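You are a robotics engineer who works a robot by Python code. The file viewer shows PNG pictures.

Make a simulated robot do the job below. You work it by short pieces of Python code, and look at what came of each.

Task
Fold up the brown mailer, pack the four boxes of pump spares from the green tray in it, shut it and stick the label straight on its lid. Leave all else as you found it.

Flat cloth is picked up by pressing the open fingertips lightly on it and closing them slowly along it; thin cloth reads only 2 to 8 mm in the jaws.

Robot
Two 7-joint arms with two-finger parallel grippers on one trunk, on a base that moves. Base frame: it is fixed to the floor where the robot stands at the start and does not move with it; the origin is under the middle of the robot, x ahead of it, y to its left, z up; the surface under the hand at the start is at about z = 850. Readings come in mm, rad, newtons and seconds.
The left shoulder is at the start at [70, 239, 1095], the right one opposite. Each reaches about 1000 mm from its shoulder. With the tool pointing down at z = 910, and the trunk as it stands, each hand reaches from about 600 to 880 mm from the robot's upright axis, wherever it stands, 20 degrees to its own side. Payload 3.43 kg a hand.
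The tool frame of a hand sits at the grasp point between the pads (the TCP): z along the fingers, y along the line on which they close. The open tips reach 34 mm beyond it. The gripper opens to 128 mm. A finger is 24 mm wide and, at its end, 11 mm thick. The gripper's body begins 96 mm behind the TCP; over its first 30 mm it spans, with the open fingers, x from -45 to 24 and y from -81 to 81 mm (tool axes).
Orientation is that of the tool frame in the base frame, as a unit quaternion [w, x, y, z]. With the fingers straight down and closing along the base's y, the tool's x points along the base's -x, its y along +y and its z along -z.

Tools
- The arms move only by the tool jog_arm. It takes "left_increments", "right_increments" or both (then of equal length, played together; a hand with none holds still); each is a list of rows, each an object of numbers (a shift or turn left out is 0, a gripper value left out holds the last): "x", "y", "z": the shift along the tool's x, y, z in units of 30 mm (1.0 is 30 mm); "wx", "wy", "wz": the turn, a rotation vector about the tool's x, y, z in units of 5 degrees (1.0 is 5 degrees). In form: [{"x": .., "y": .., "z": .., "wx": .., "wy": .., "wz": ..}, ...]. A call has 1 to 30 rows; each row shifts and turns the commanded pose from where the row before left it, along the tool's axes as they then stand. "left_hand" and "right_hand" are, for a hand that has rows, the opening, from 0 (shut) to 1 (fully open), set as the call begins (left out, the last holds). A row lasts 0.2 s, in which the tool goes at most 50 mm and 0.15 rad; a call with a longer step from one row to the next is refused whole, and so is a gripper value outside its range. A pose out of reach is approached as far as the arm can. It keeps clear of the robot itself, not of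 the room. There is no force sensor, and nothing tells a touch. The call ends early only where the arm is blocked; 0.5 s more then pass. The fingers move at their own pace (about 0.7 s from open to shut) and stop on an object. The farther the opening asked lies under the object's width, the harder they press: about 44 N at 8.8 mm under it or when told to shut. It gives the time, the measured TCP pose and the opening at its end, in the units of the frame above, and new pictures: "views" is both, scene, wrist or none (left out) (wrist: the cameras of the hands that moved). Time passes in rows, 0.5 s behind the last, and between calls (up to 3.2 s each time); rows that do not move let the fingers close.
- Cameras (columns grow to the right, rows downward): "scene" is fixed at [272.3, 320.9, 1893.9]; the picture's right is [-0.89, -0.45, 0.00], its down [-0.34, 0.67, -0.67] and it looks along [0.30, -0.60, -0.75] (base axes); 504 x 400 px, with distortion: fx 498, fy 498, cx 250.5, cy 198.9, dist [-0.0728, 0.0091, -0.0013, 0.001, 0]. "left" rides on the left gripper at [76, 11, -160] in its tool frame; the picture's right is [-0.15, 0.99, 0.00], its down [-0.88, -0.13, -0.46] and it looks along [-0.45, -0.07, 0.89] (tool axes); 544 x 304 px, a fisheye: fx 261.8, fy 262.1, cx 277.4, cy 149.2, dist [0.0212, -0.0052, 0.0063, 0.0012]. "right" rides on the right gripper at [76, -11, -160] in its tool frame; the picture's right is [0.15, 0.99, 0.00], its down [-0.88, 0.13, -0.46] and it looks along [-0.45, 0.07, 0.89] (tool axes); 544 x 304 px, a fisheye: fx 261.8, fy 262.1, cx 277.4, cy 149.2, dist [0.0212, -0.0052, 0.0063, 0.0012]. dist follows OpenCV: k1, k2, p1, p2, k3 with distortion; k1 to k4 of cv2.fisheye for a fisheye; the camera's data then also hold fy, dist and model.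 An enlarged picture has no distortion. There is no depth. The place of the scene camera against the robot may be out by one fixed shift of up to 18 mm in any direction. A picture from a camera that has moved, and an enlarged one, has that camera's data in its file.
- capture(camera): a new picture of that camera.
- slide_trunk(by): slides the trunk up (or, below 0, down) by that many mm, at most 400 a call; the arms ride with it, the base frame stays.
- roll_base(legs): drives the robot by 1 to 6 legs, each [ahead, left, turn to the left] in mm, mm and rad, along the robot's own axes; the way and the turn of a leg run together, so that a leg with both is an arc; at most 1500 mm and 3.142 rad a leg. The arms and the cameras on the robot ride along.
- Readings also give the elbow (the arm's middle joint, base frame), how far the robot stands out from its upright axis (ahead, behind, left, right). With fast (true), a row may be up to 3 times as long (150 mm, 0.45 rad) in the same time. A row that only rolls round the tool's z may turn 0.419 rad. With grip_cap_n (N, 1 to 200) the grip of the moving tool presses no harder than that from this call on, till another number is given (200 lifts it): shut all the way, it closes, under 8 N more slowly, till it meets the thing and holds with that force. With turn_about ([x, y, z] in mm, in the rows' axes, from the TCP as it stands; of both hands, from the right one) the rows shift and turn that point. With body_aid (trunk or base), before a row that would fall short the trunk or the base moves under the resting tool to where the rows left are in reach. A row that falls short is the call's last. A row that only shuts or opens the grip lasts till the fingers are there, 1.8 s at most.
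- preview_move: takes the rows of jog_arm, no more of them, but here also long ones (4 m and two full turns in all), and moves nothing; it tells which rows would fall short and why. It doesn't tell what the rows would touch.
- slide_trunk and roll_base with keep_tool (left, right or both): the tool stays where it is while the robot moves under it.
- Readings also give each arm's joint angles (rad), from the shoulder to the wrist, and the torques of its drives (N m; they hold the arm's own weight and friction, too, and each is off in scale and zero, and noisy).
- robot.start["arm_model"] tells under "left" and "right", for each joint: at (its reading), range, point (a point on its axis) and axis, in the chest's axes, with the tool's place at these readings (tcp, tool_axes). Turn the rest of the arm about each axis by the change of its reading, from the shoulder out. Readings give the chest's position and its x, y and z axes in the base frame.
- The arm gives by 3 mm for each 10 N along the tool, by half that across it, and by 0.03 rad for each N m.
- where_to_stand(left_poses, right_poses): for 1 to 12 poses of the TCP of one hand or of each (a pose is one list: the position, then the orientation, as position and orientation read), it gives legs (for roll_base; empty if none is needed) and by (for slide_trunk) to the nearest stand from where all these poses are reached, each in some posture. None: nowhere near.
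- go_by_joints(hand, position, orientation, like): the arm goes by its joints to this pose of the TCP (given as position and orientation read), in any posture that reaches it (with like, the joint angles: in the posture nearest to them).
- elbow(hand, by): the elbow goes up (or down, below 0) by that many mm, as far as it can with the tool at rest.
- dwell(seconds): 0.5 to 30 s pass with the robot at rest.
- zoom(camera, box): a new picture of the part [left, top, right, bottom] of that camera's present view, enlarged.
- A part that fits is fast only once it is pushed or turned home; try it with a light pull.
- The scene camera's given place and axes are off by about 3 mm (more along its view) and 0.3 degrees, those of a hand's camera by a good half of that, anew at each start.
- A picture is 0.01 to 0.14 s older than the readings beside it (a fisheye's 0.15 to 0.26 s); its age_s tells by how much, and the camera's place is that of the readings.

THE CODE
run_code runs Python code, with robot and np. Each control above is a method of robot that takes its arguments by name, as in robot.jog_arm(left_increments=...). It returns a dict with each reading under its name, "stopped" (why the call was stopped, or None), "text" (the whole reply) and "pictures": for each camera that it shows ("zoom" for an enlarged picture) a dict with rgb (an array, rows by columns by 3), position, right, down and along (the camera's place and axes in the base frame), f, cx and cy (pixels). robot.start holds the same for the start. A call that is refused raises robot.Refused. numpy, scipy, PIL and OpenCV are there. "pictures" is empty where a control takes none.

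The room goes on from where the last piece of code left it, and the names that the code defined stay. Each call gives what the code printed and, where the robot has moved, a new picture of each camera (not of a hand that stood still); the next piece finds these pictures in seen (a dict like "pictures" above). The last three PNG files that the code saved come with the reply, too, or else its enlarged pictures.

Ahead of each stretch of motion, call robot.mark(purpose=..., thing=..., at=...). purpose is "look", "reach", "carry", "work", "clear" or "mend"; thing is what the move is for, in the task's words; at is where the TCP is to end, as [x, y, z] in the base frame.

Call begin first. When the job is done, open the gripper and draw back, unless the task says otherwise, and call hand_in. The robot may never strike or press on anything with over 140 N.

Request:
begin()

```text
The code runs in /workdir/runs/start0.
t: 0.0
left_position: [518.5, -65.9, 990.5]
left_orientation: [-0.001, 0.0, 1.0, 0.0]
left_grip_width: 127.6
left_joint angles: [1.705, 0.138, -1.375, 1.716, -1.407, 1.759, -1.536]
left_joint torques: [24.67, 3.35, 7.48, -4.2, 0.02, -0.02, 0.05]
left_elbow: [494.8, 268.6, 1159.2]
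right_position: [363.6, -461.0, 1038.0]
right_orientation: [-0.001, 0.0, 1.0, 0.0]
right_grip_width: 127.9
right_joint angles: [0.147, 1.859, 0.222, 2.227, -1.119, 1.676, -2.45]
right_joint torques: [9.5, 20.51, 7.81, -4.92, -0.23, 0.2, -0.04]
right_elbow: [85.9, -648.9, 1228.6]
trunk travel left (down, up): [-575.0, 365.0]
robot x, y, heading: [0.6, 1.9, 0.003]
stands out: [586.0, 299.0, 326.0, 735.0]
chest position: [3.3, -1.9, 1094.7]
chest axes: [[1.0, 0.0, -0.0032], [0.0, 1.0, 0.002], [0.0032, -0.002, 1.0]]
at 0 s; pictures: scene, right, left
```

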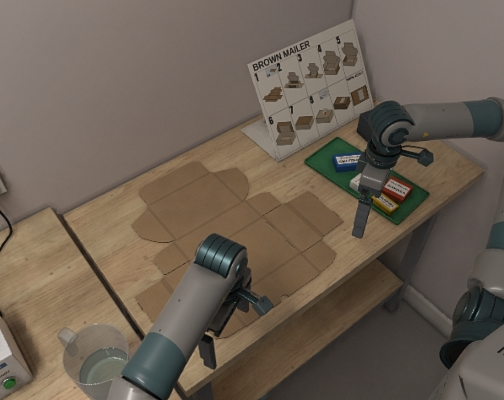

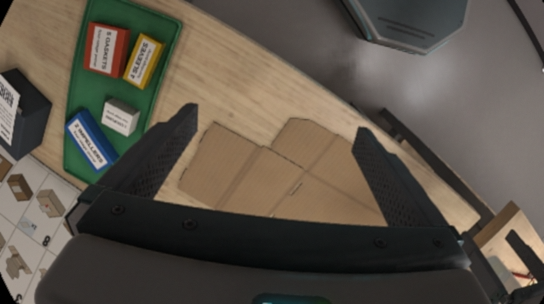

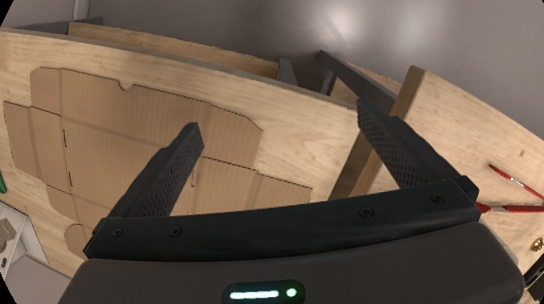

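```python
from PIL import Image
print(robot.start.keys())
print(robot.start['arm_model'])
for k,v in robot.start['pictures'].items():
    print(k,{a:(b if a!='rgb' else b.shape) for a,b in v.items()})
r=robot.zoom(camera='scene',box=[240,15,380,165])
p=r['pictures']['zoom']; print({a:(b if a!='rgb' else b.shape) for a,b in p.items()})
print(r['text'])
Image.fromarray(p['rgb']).save('card.png')
r=robot.zoom(camera='scene',box=[120,150,360,350])
Image.fromarray(r['pictures']['zoom']['rgb']).save('blank.png')
r=robot.zoom(camera='scene',box=[295,120,445,240])
Image.fromarray(r['pictures']['zoom']['rgb']).save('tray.png')
```

```text
dict_keys(['stopped', 'text', 't', 'left_position', 'left_orientation', 'left_grip_width', 'left_joint angles', 'left_joint torques', 'left_elbow', 'right_position', 'right_orientation', 'right_grip_width', 'right_joint angles', 'right_joint torques', 'right_elbow', 'trunk travel left (down, up)', 'robot x, y, heading', 'stands out', 'chest position', 'chest axes', 'pictures', 'arm_model'])
{'left': {'at': [1.70554, 0.13806, -1.37584, 1.71583, -1.40726, 1.75947, -1.53537], 'range': [[-1.15192, 2.96706], [-0.40143, 2.56563], [-2.56563, 2.56563], [0.03491, 2.51327], [-2.86234, 2.86234], [-2.00713, 2.00713], [-3.00197, 3.00197]], 'point': [[66.5, 165.5, 0.2], [66.5, 241.7, 0.1], [192.6, 259.4, 17.5], [490.3, 269.1, 65.2], [518.6, 163.3, 91.1], [510.5, -61.3, 134.8], [510.7, -61.5, 79.8]], 'axis': [[0.0, -1.0, 0.002], [-0.1375, 0.002, 0.9905], [-0.9811, -0.138, -0.1359], [0.1613, -0.1938, -0.9677], [0.0358, 0.981, -0.1905], [0.9994, -0.0354, 0.0055], [-0.0053, 0.0032, 1.0]], 'slides': [False, False, False, False, False, False, False], 'tcp': [511.7, -62.0, -101.2], 'tool_axes': [[-1.0, 0.0, -0.0053], [0.0, 1.0, -0.0032], [0.0053, -0.0032, -1.0]]},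 'right': {'at': [0.14591, 1.85895, 0.22096, 2.22669, -1.11911, 1.67604, -2.45097], 'range': [[-1.15192, 2.96706], [-0.40143, 2.56563], [-2.56563, 2.56563], [0.03491, 2.51327], [-2.86234, 2.86234], [-2.00713, 2.00713], [-3.00197, 3.00197]], 'point': [[66.5, -161.1, 0.9], [66.5, -237.2, 1.1], [61.1, -360.4, 37.4], [78.9, -645.6, 133.8], [178.9, -600.9, 159.6], [354.1, -455.7, 184.1], [354.4, -455.9, 129.1]], 'axis': [[0.0, -1.0, 0.002], [-0.9889, -0.0003, -0.1485], [-0.0422, -0.9582, 0.283], [-0.3556, 0.2791, 0.892], [0.7657, 0.6343, 0.1068], [-0.6374, 0.7705, -0.0059], [0.0052, -0.0034, -1.0]], 'slides': [False, False, False, False, False, False, False], 'tcp': [355.4, -456.5, -51.9], 'tool_axes': [[-1.0, -0.0005, -0.0052], [-0.0005, 1.0, -0.0034], [0.0052, -0.0034, -1.0]]}}
scene {'position': array([ 272.3,  320.9, 1893.9]), 'right': array([-0.8931, -0.4499,  0.    ]), 'down': array([-0.3354,  0.6658, -0.6665]), 'along': array([ 0.2999, -0.5953, -0.7455]), 'f': 498.0, 'cx': 250.5, 'cy': 198.9, 'fy': 498.0, 'dist': array([-0.0728,  0.0091, -0.0013,  0.001 ,  0.    ]), 'model': 'radial', 'age_s': 0.095, 'rgb': (400, 504, 3)}
right {'position': array([ 286.5, -472. , 1196.7]), 'right': array([-0.1443,  0.9895,  0.0012]), 'down': array([0.8806, 0.1279, 0.4563]), 'along': array([ 0.4514,  0.0669, -0.8898]), 'f': 261.8, 'cx': 277.4, 'cy': 149.2, 'fy': 262.1, 'dist': array([ 0.0212, -0.0052,  0.0063,  0.0012]), 'model': 'fisheye', 'age_s': 0.216, 'rgb': (304, 544, 3)}
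left {'position': array([ 442.1,  -55.8, 1149. ]), 'right': array([1.471e-01, 9.891e-01, 7.000e-04]), 'down': array([ 0.8809, -0.1313,  0.4548]), 'along': array([ 0.4499, -0.0663, -0.8906]), 'f': 261.8, 'cx': 277.4, 'cy': 149.2, 'fy': 262.1, 'dist': array([ 0.0212, -0.0052,  0.0063,  0.0012]), 'model': 'fisheye', 'age_s': 0.2, 'rgb': (304, 544, 3)}
{'position': array([ 272.3,  320.9, 1893.9]), 'right': array([-0.8931, -0.4499,  0.    ]), 'down': array([-0.3354,  0.6658, -0.6665]), 'along': array([ 0.2999, -0.5953, -0.7455]), 'f': 1292.9, 'cx': 95.5, 'cy': 483.5, 'age_s': 0.095, 'rgb': (396, 504, 3)}
2.60 times; it has an f, cx and cy of its own
at 0 s; pictures: card.png, blank.png, tray.png
```

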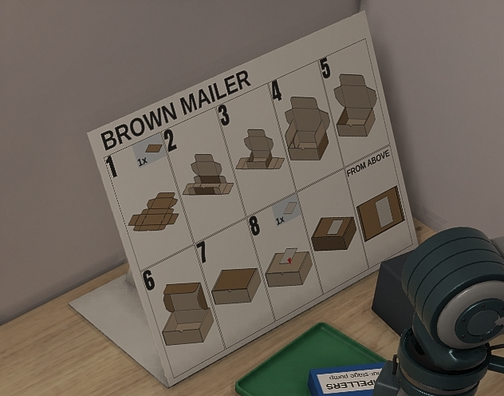

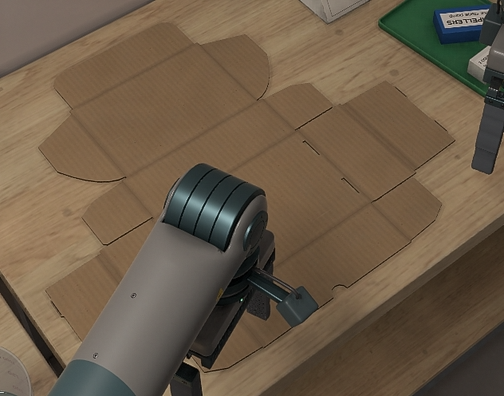

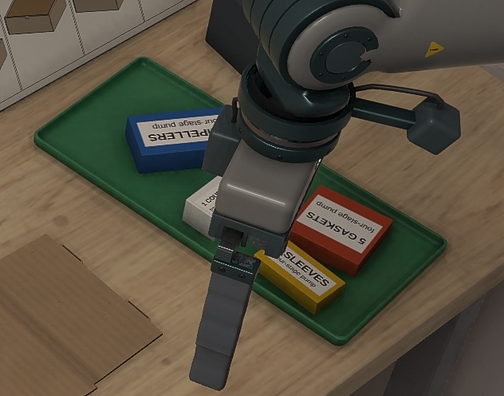

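```python
def Z(cam,box,name=None,scale=1):
    r=robot.zoom(camera=cam,box=box)
    p=r['pictures']['zoom']
    if name:
        im=Image.fromarray(p['rgb'])
        if scale!=1: im=im.resize((int(im.width*scale),int(im.height*scale)),Image.LANCZOS)
        im.save(name)
    return p
Z('scene',[252,52,310,110],'c1.png',2)
Z('scene',[300,35,362,95],'c2.png',2)
Z('scene',[265,90,340,150],'c3.png',2)
```

```text
at 0 s; pictures: c1.png, c2.png, c3.png
```

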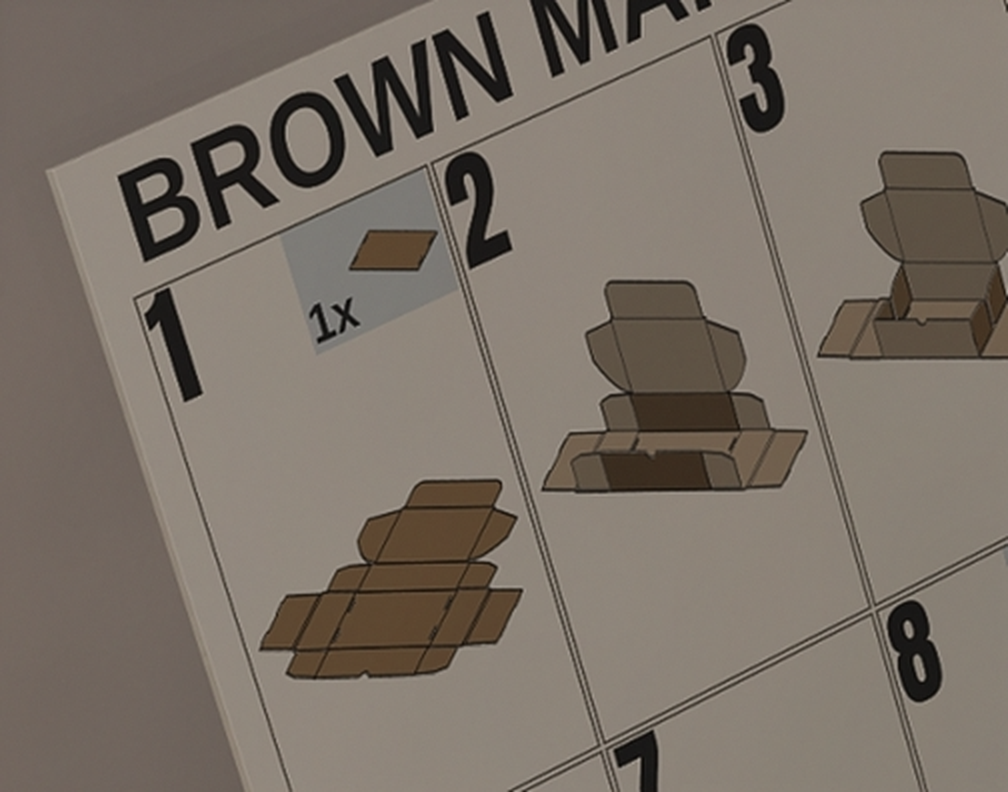

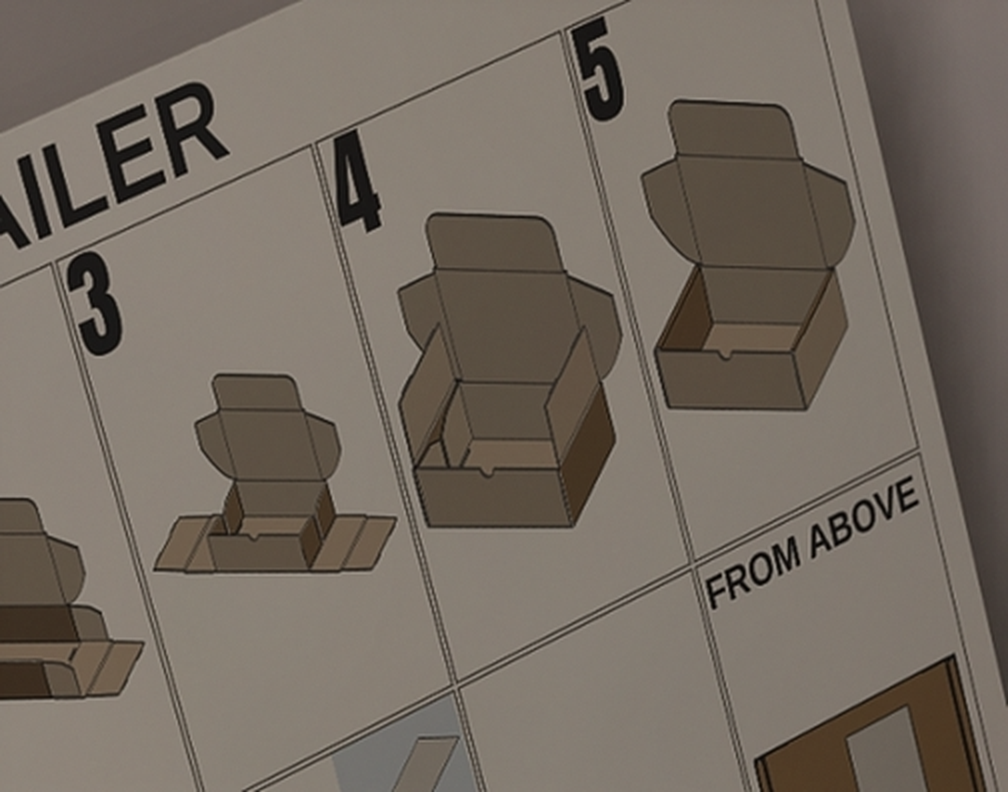

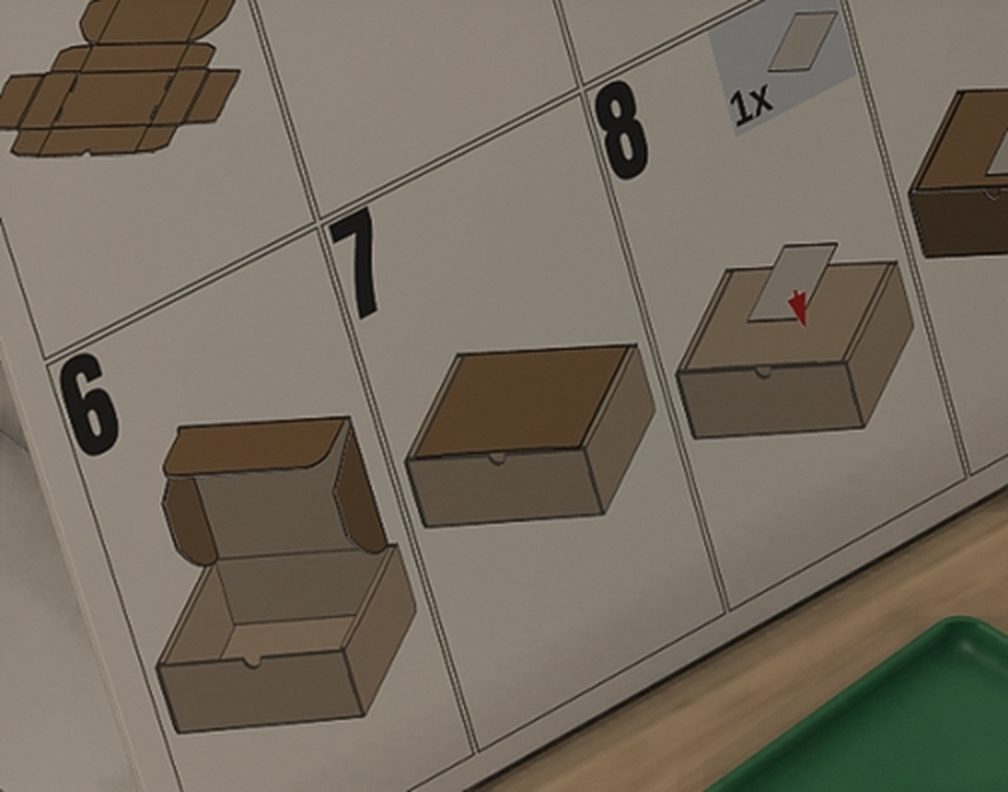

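```python
Z('scene',[312,70,380,125],'c4.png',2)
Z('right',[0,50,110,170],'lab.png',2)
Z('right',[40,0,200,180],'tr.png',2)
```

```text
at 0 s; pictures: c4.png, lab.png, tr.png
```

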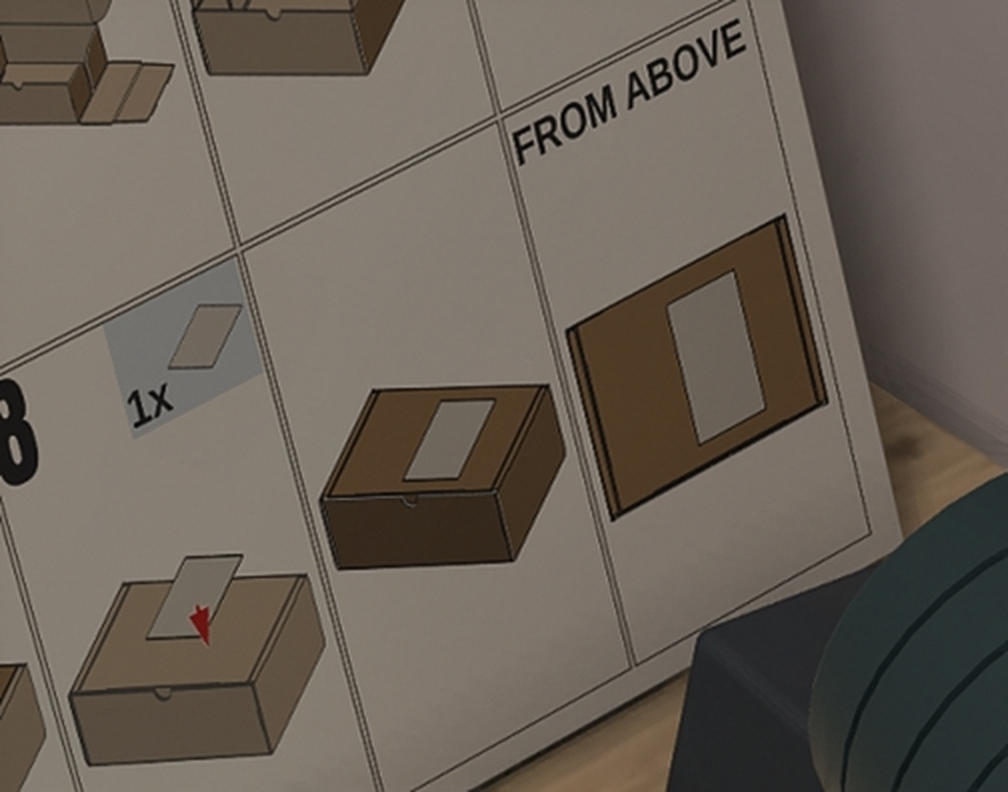

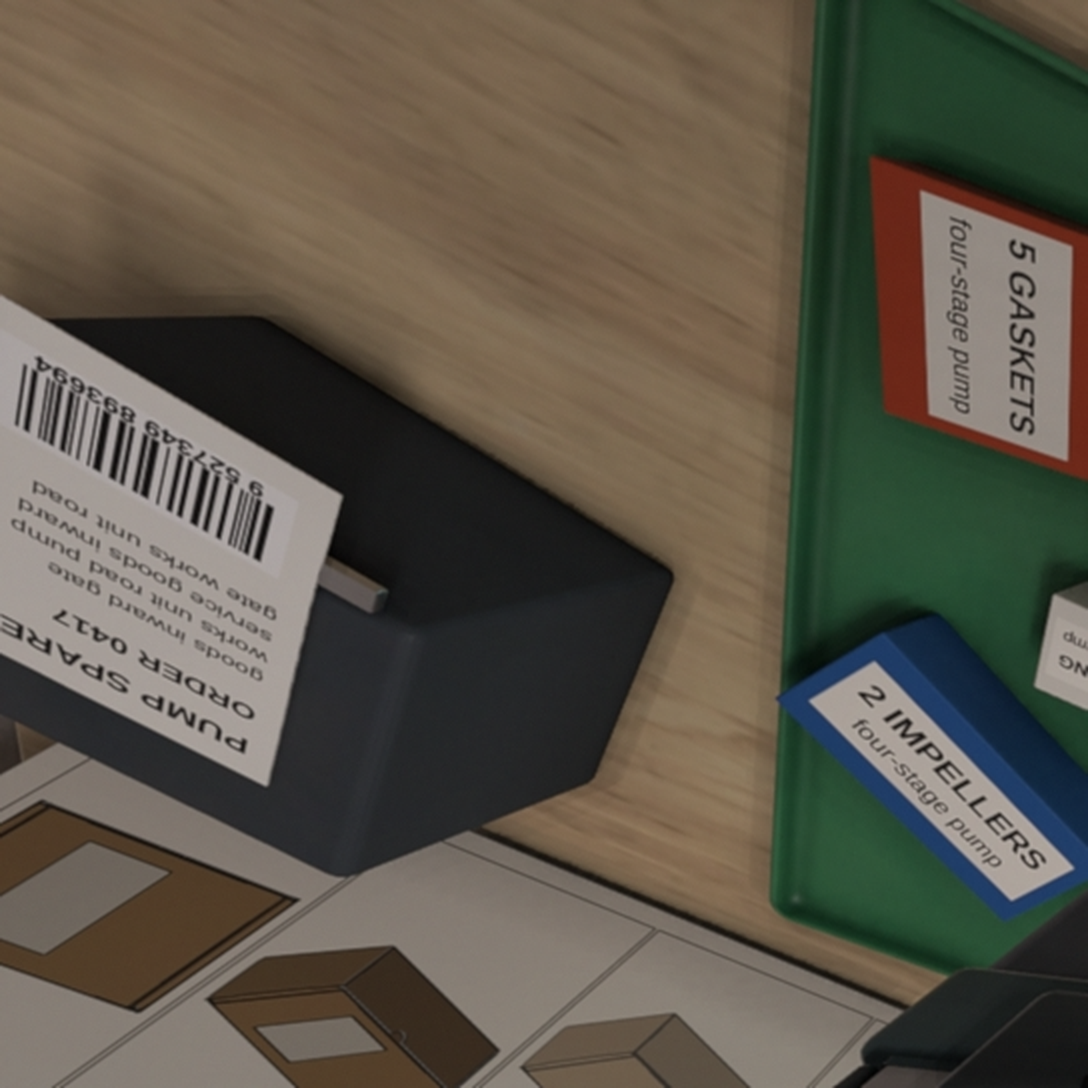

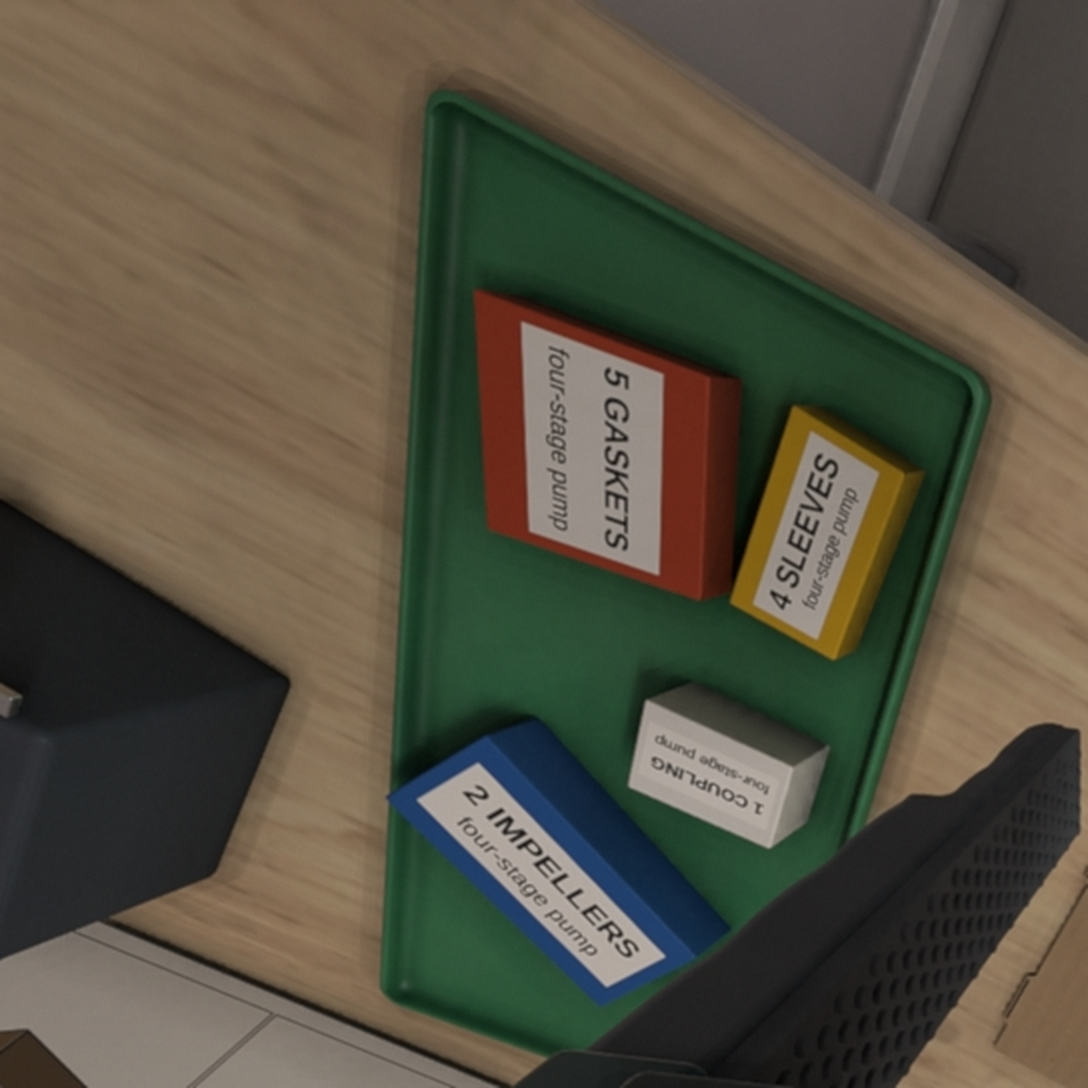

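```python
import cv2
from scipy.spatial.transform import Rotation as Rot
from PIL import ImageDraw
np.set_printoptions(precision=1,suppress=True,linewidth=160)
def proj(p,X):
    X=np.asarray(X,float); d=X-p['position']
    x=d@p['right']; y=d@p['down']; z=d@p['along']
    m=p.get('model'); fy=p.get('fy',p['f'])
    if m=='fisheye':
        r=np.hypot(x,y); th=np.arctan2(r,z); k=p['dist']
        td=th*(1+k[0]*th**2+k[1]*th**4+k[2]*th**6+k[3]*th**8)
        s=td/np.maximum(r,1e-9); a=x*s;b=y*s
    else:
        z=np.where(z>1e-6,z,1e-6)
        a=x/z;b=y/z
        if m=='radial':
            k1,k2,p1,p2,k3=p['dist']; r2=a*a+b*b; s=1+k1*r2+k2*r2**2+k3*r2**3
            a,b=a*s+2*p1*a*b+p2*(r2+2*a*a), b*s+p1*(r2+2*b*b)+2*p2*a*b
    return np.stack([p['f']*a+p['cx'],fy*b+p['cy']],-1)
def ray(p,u,v):
    m=p.get('model'); fy=p.get('fy',p['f'])
    a=(u-p['cx'])/p['f']; b=(v-p['cy'])/fy
    if m=='fisheye':
        td=np.hypot(a,b); th=td; k=p['dist']
        for i in range(20): th=td/(1+k[0]*th**2+k[1]*th**4+k[2]*th**6+k[3]*th**8)
        s=np.sin(th)/max(td,1e-9); d=np.array([a*s,b*s,np.cos(th)])
    elif m=='radial':
        K=np.array([[p['f'],0,p['cx']],[0,fy,p['cy']],[0,0,1]])
        q=cv2.undistortPoints(np.array([[[u,v]]],float),K,np.array(p['dist']))[0,0]; d=np.array([q[0],q[1],1])
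    else: d=np.array([a,b,1.])
    w=d[0]*p['right']+d[1]*p['down']+d[2]*p['along']
    return w/np.linalg.norm(w)
def hit(p,u,v,z):
    d=ray(p,u,v); return p['position']+d*(z-p['position'][2])/d[2]
def tri(*obs):
    A=np.zeros((3,3));b=np.zeros(3)
    for p,u,v in obs:
        d=ray(p,u,v);M=np.eye(3)-np.outer(d,d);A+=M;b+=M@p['position']
    X=np.linalg.solve(A,b)
    res=[np.linalg.norm(np.cross(X-p['position'],ray(p,u,v))) for p,u,v in obs]
    return X,np.array(res)
def tiles(cam,box,nx,ny):
    l,t,r,b=box; out=[]
    for i in range(nx):
        for j in range(ny):
            w=(r-l)/nx;h=(b-t)/ny
            bx=[max(0,l+i*w-3),max(0,t+j*h-3),l+(i+1)*w+3,t+(j+1)*h+3]
            W,H=(504,400) if cam=='scene' else (544,304)
            bx[2]=min(bx[2],W);bx[3]=min(bx[3],H)
            out.append(robot.zoom(camera=cam,box=[int(round(x)) for x in bx])['pictures']['zoom'])
    return out
def warp(ps,P):
    if isinstance(ps,dict): ps=[ps]
    out=np.zeros(P.shape[:2]+(3,),np.uint8); best=np.full(P.shape[:2],-1e9)
    for p in ps:
        uv=proj(p,P).astype(np.float32); H,W=p['rgb'].shape[:2]
        sc=np.minimum(np.minimum(uv[...,0],W-1-uv[...,0]),np.minimum(uv[...,1],H-1-uv[...,1]))
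        sc=np.where((P-p['position'])@p['along']>0,sc,-1e9)
        im=cv2.remap(p['rgb'],uv[...,0],uv[...,1],cv2.INTER_CUBIC)
        m=(sc>0)&(sc>best); out[m]=im[m]; best[m]=sc[m]
    return out
def topmap(ps,xr,yr,z,s=1.5,grid=50,name=None,gain=1.3):
    xs=np.arange(xr[1],xr[0],-1/s); ys=np.arange(yr[1],yr[0],-1/s)
    P=np.stack(list(np.meshgrid(xs,ys,indexing='ij'))+[np.full((len(xs),len(ys)),z)],-1)
    im=Image.fromarray(np.clip(warp(ps,P)*gain,0,255).astype(np.uint8)); d=ImageDraw.Draw(im,'RGBA')
    if grid:
        for x in np.arange(np.ceil(xr[0]/grid)*grid,xr[1],grid):
            v=(xr[1]-x)*s; d.line([(0,v),(im.width,v)],fill=(0,255,255,60)); d.text((2,v),str(int(x)),fill=(255,255,0,255))
        for y in np.arange(np.ceil(yr[0]/grid)*grid,yr[1],grid):
            u=(yr[1]-y)*s; d.line([(u,0),(u,im.height)],fill=(0,255,255,60)); d.text((u+2,2),str(int(y)),fill=(255,255,0,255))
    if name: im.save(name)
    return im
S0=tiles('scene',[0,0,504,400],5,4)
L0=tiles('left',[0,0,544,304],5,3)
R0=tiles('right',[0,0,544,304],5,3)
topmap(S0,(100,1100),(-1050,300),850,1.0,name='m1.png')
topmap(L0,(250,900),(-600,150),850,1.5,name='m2.png')
topmap(R0,(100,900),(-1000,-50),850,1.3,name='m3.png');
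```

```text
at 0 s; pictures: m1.png, m2.png, m3.png
```

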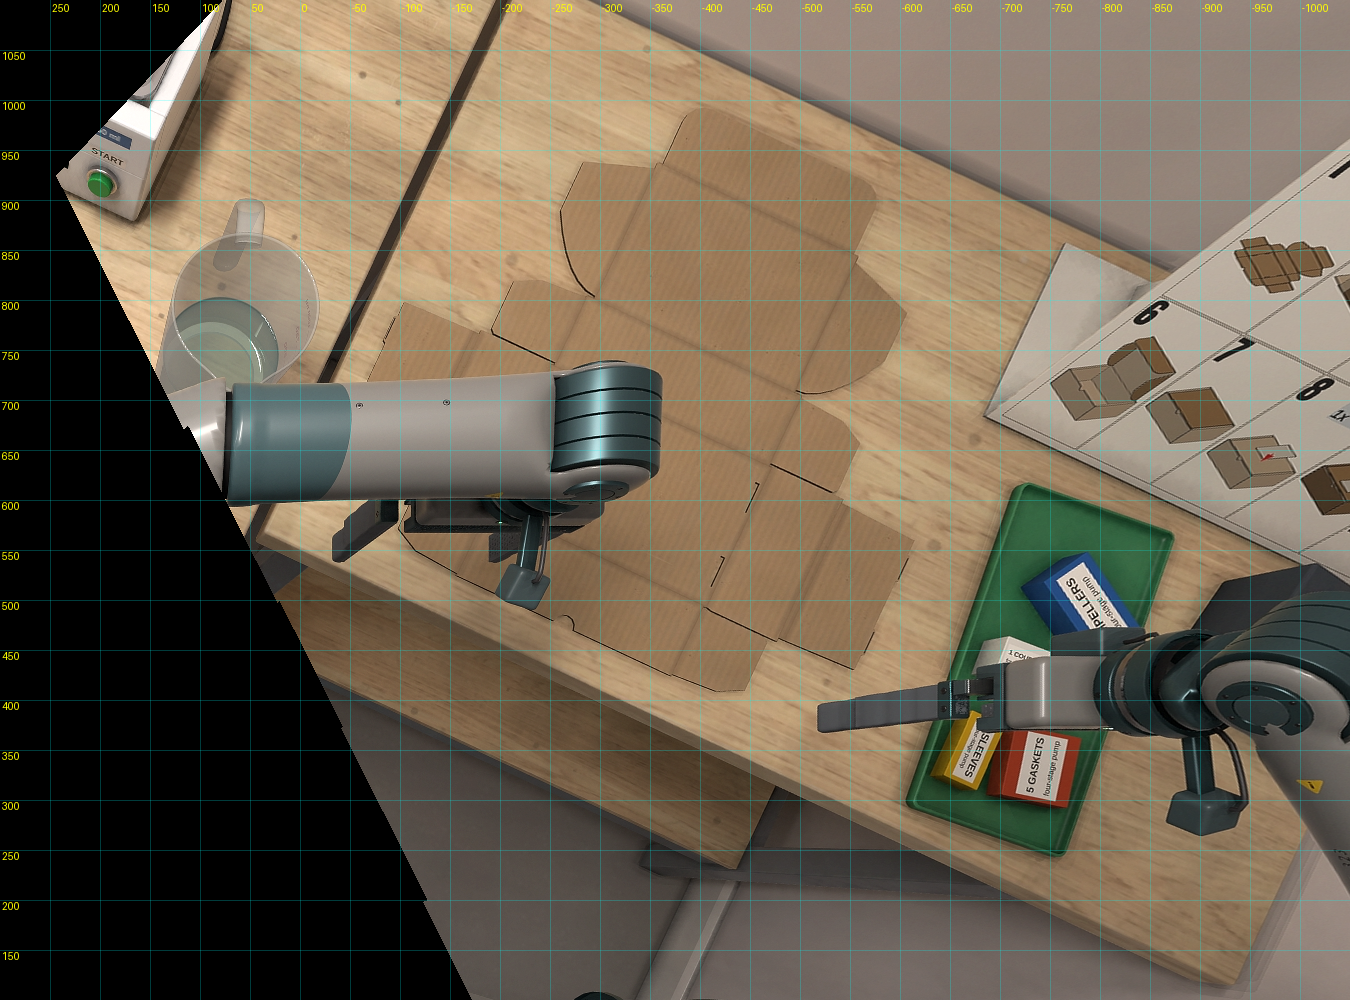

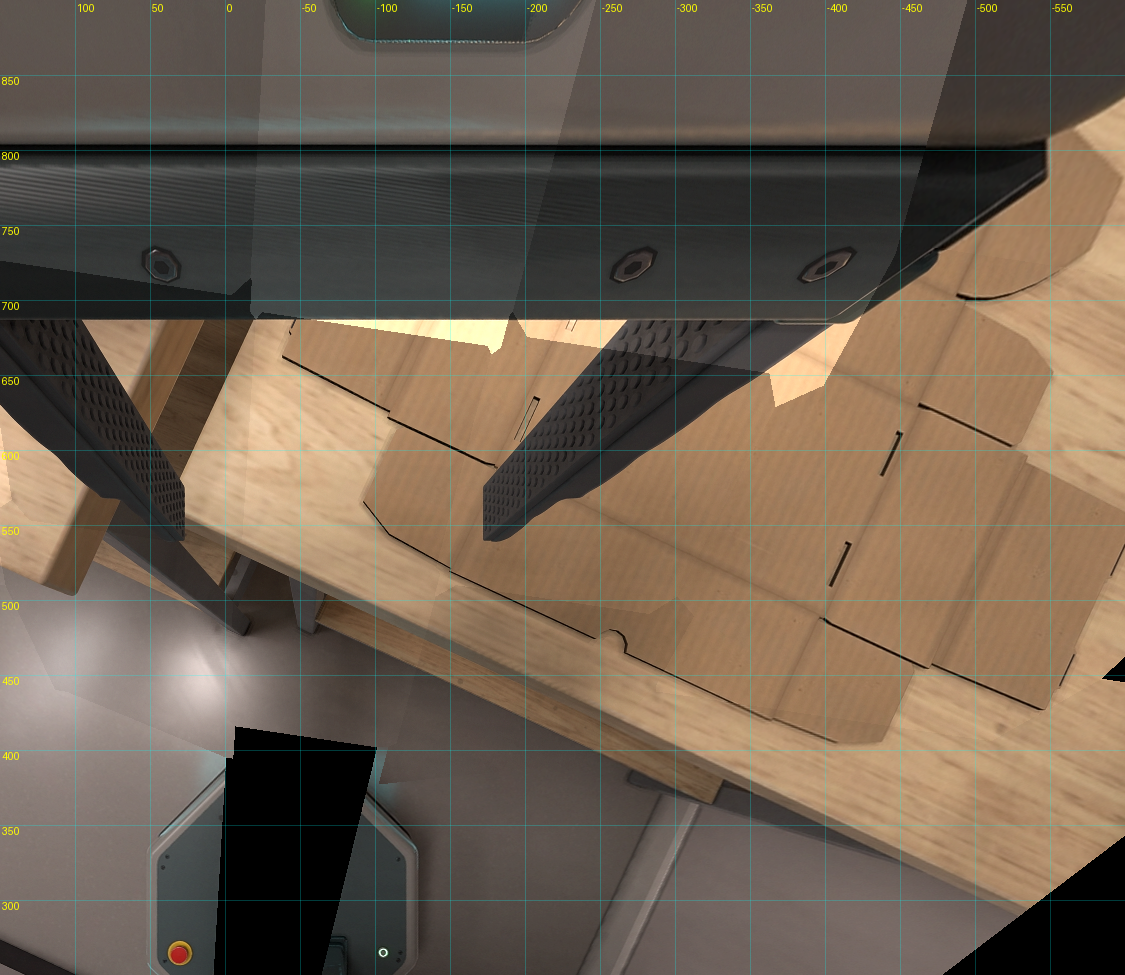

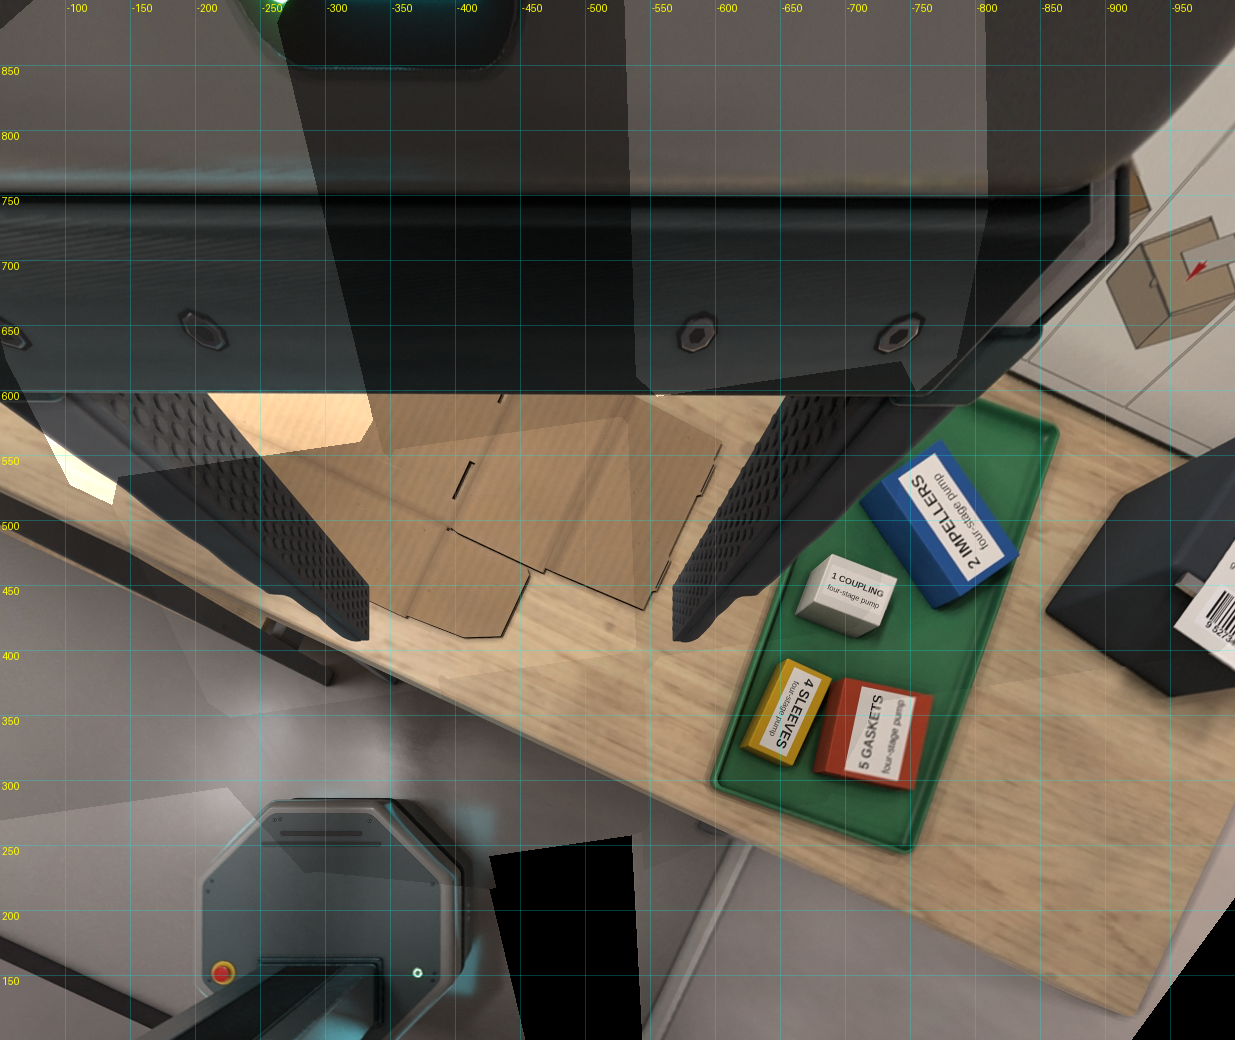

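```python
class F: pass
B=F(); B.o=np.array([611.,-322.,850.]); B.a=np.radians(-24.5)
def Rb():
    v=np.array([np.cos(B.a),np.sin(B.a),0]); u=np.array([np.sin(B.a),-np.cos(B.a),0])
    return np.stack([u,v,[0,0,1]],1)
def W(p): return B.o+np.asarray(p,float)@Rb().T
def Bx(p): return (np.asarray(p,float)-B.o)@Rb()
def bmap(ps,ur,vr,z,s=2,grid=20,name=None,gain=1.3,al=45):
    us=np.arange(ur[0],ur[1],1/s); vs=np.arange(vr[1],vr[0],-1/s)
    U,V=np.meshgrid(us,vs); P=W(np.stack([U,V,np.full(U.shape,z)],-1))
    im=Image.fromarray(np.clip(warp(ps,P)*gain,0,255).astype(np.uint8)); d=ImageDraw.Draw(im,'RGBA')
    if grid:
        for x in np.arange(np.ceil(vr[0]/grid)*grid,vr[1],grid):
            v=(vr[1]-x)*s; d.line([(0,v),(im.width,v)],fill=(0,255,255,al)); d.text((2,v),str(int(x)),fill=(255,255,0,255))
        for y in np.arange(np.ceil(ur[0]/grid)*grid,ur[1],grid):
            u=(y-ur[0])*s; d.line([(u,0),(u,im.height)],fill=(0,255,255,al)); d.text((u+2,2),str(int(y)),fill=(255,255,0,255))
    if name: im.save(name)
    return im
bmap(S0,(-320,320),(-220,420),3,2,name='m1.png')
bmap(L0,(-320,320),(-220,260),3,2,name='m2.png')
bmap(R0,(0,320),(-220,100),3,3,name='m3.png');
```

```text
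at 0 s; pictures: m1.png, m2.png, m3.png
```

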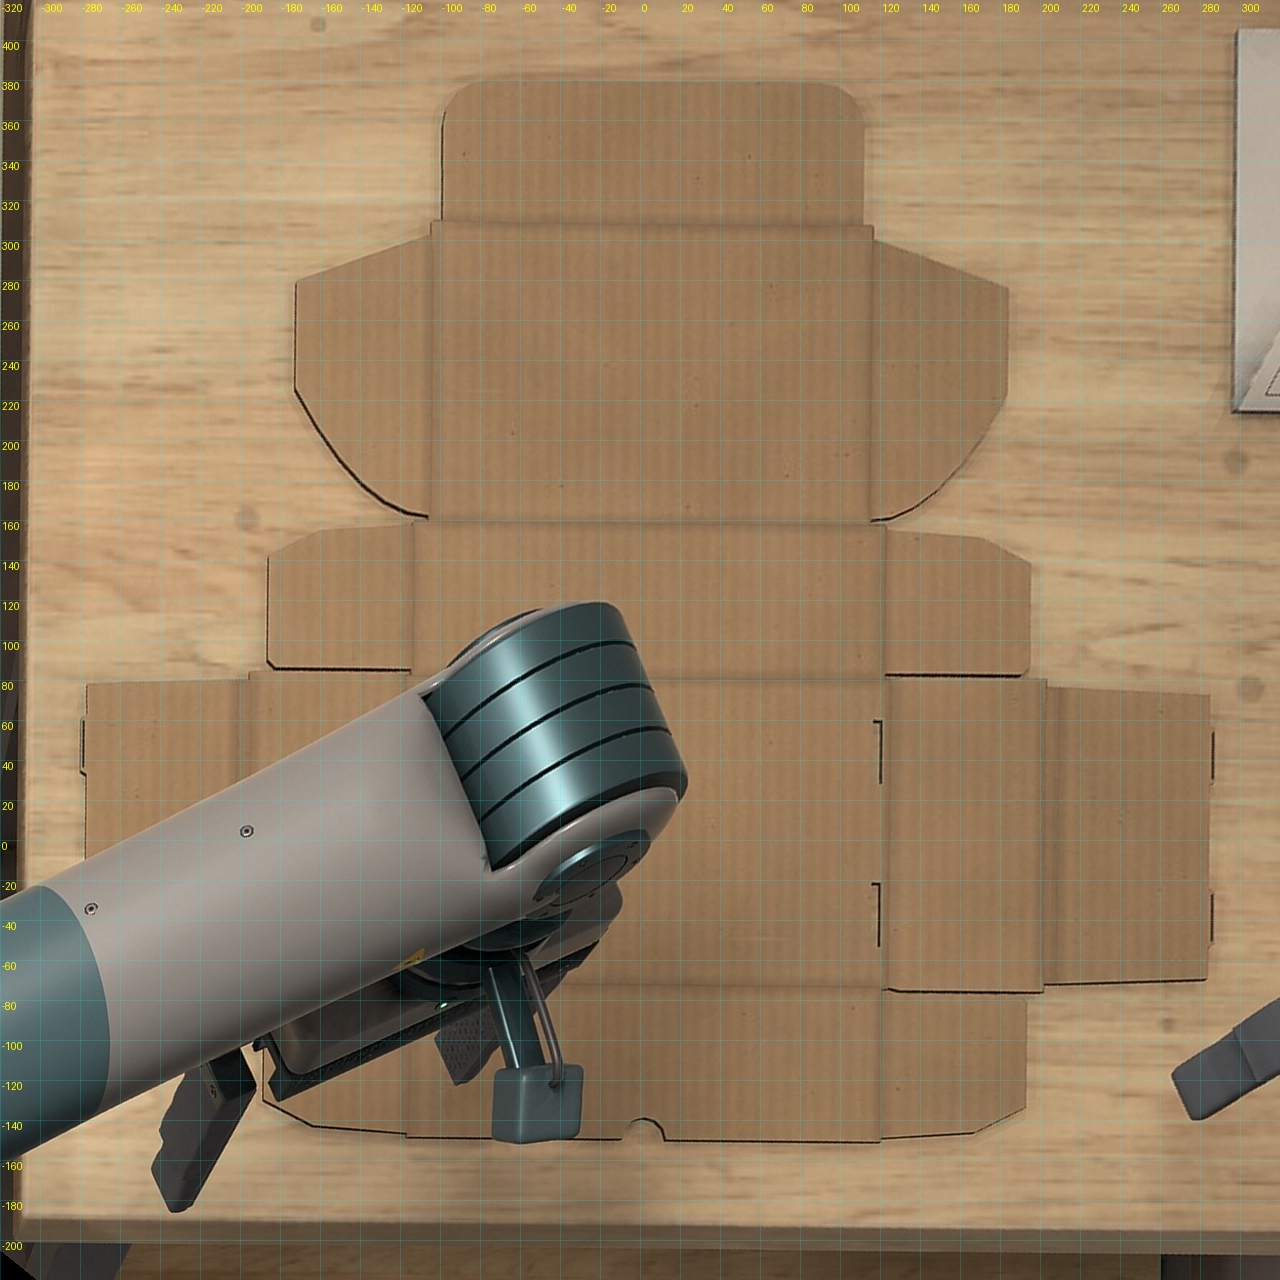

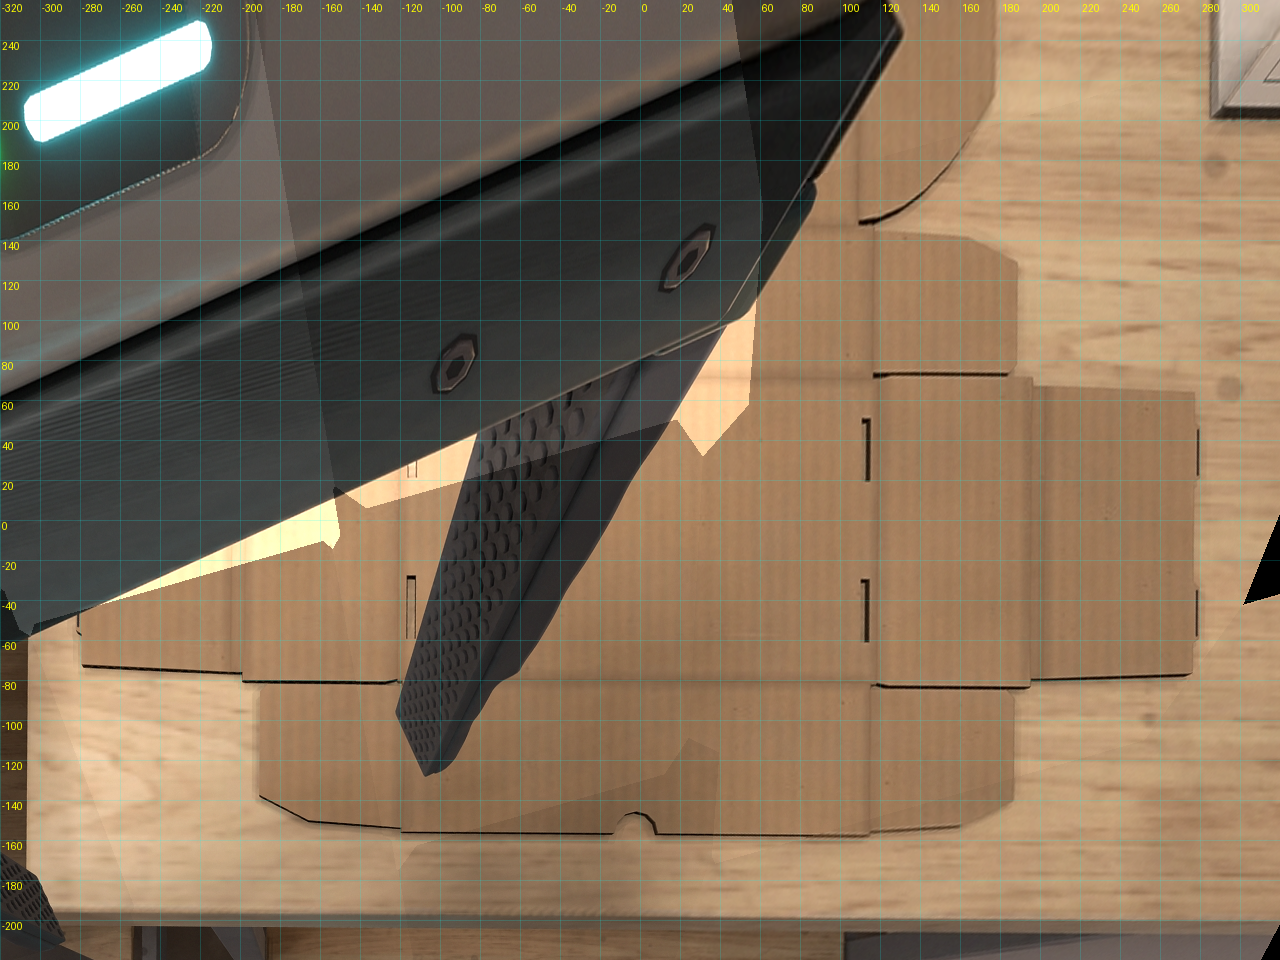

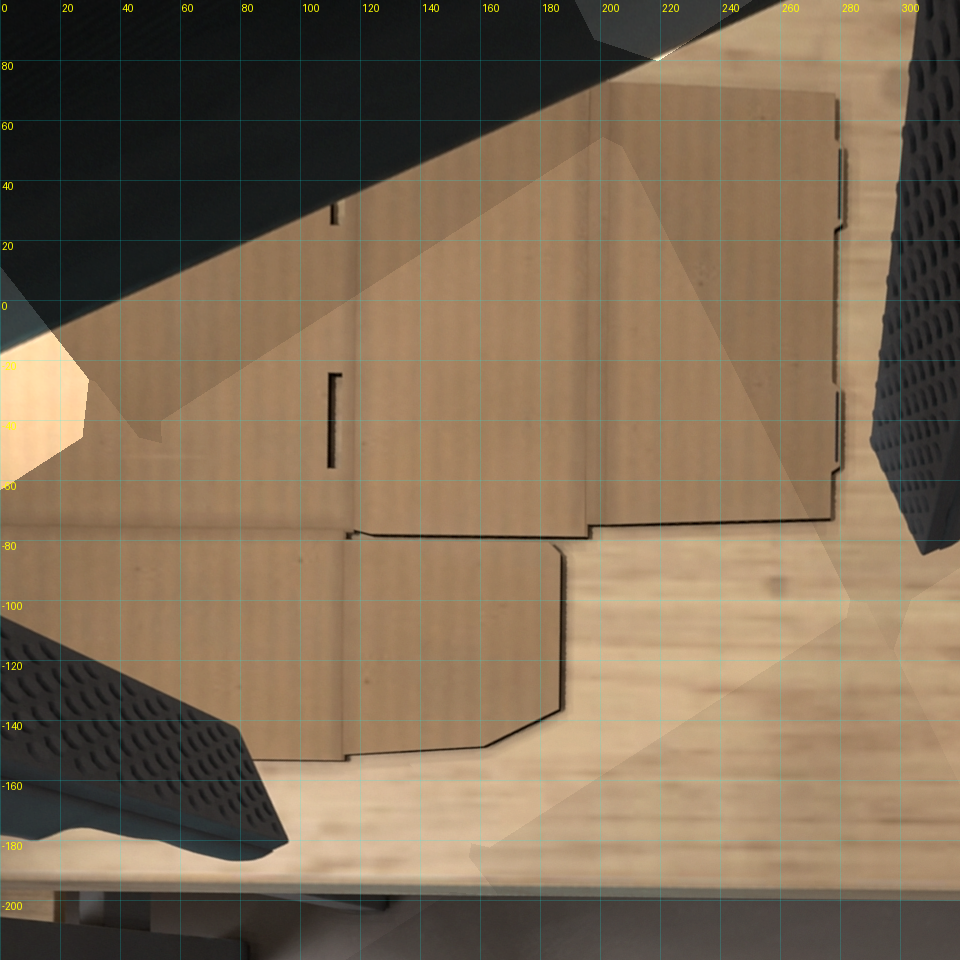

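```python
a=Z('scene',[340,190,390,245]); b=Z('scene',[185,320,245,380]); 
c=Z('right',[150,90,230,170]); d=Z('right',[335,115,415,195])
def mont(ps,name,h=600,gain=1.6,cols=None):
    ims=[Image.fromarray(np.clip((p['rgb'] if isinstance(p,dict) else np.asarray(p))*gain,0,255).astype(np.uint8)) for p in ps]
    ims=[i.resize((int(i.width*h/i.height),h),Image.LANCZOS) for i in ims]
    cols=cols or len(ims); rows=[ims[i:i+cols] for i in range(0,len(ims),cols)]
    out=Image.new('RGB',(max(sum(i.width for i in r) for r in rows),h*len(rows)))
    for k,r in enumerate(rows):
        x=0
        for i in r: out.paste(i,(x,k*h)); x+=i.width
    out.save(name)
mont([a,b],'m1.png',gain=1.8); mont([c,d],'m2.png',gain=2)
e=Z('left',[20,55,90,125]); f=Z('left',[240,150,330,215])
mont([e,f],'m3.png',gain=1.3)
```

```text
at 0 s; pictures: m1.png, m2.png, m3.png
```

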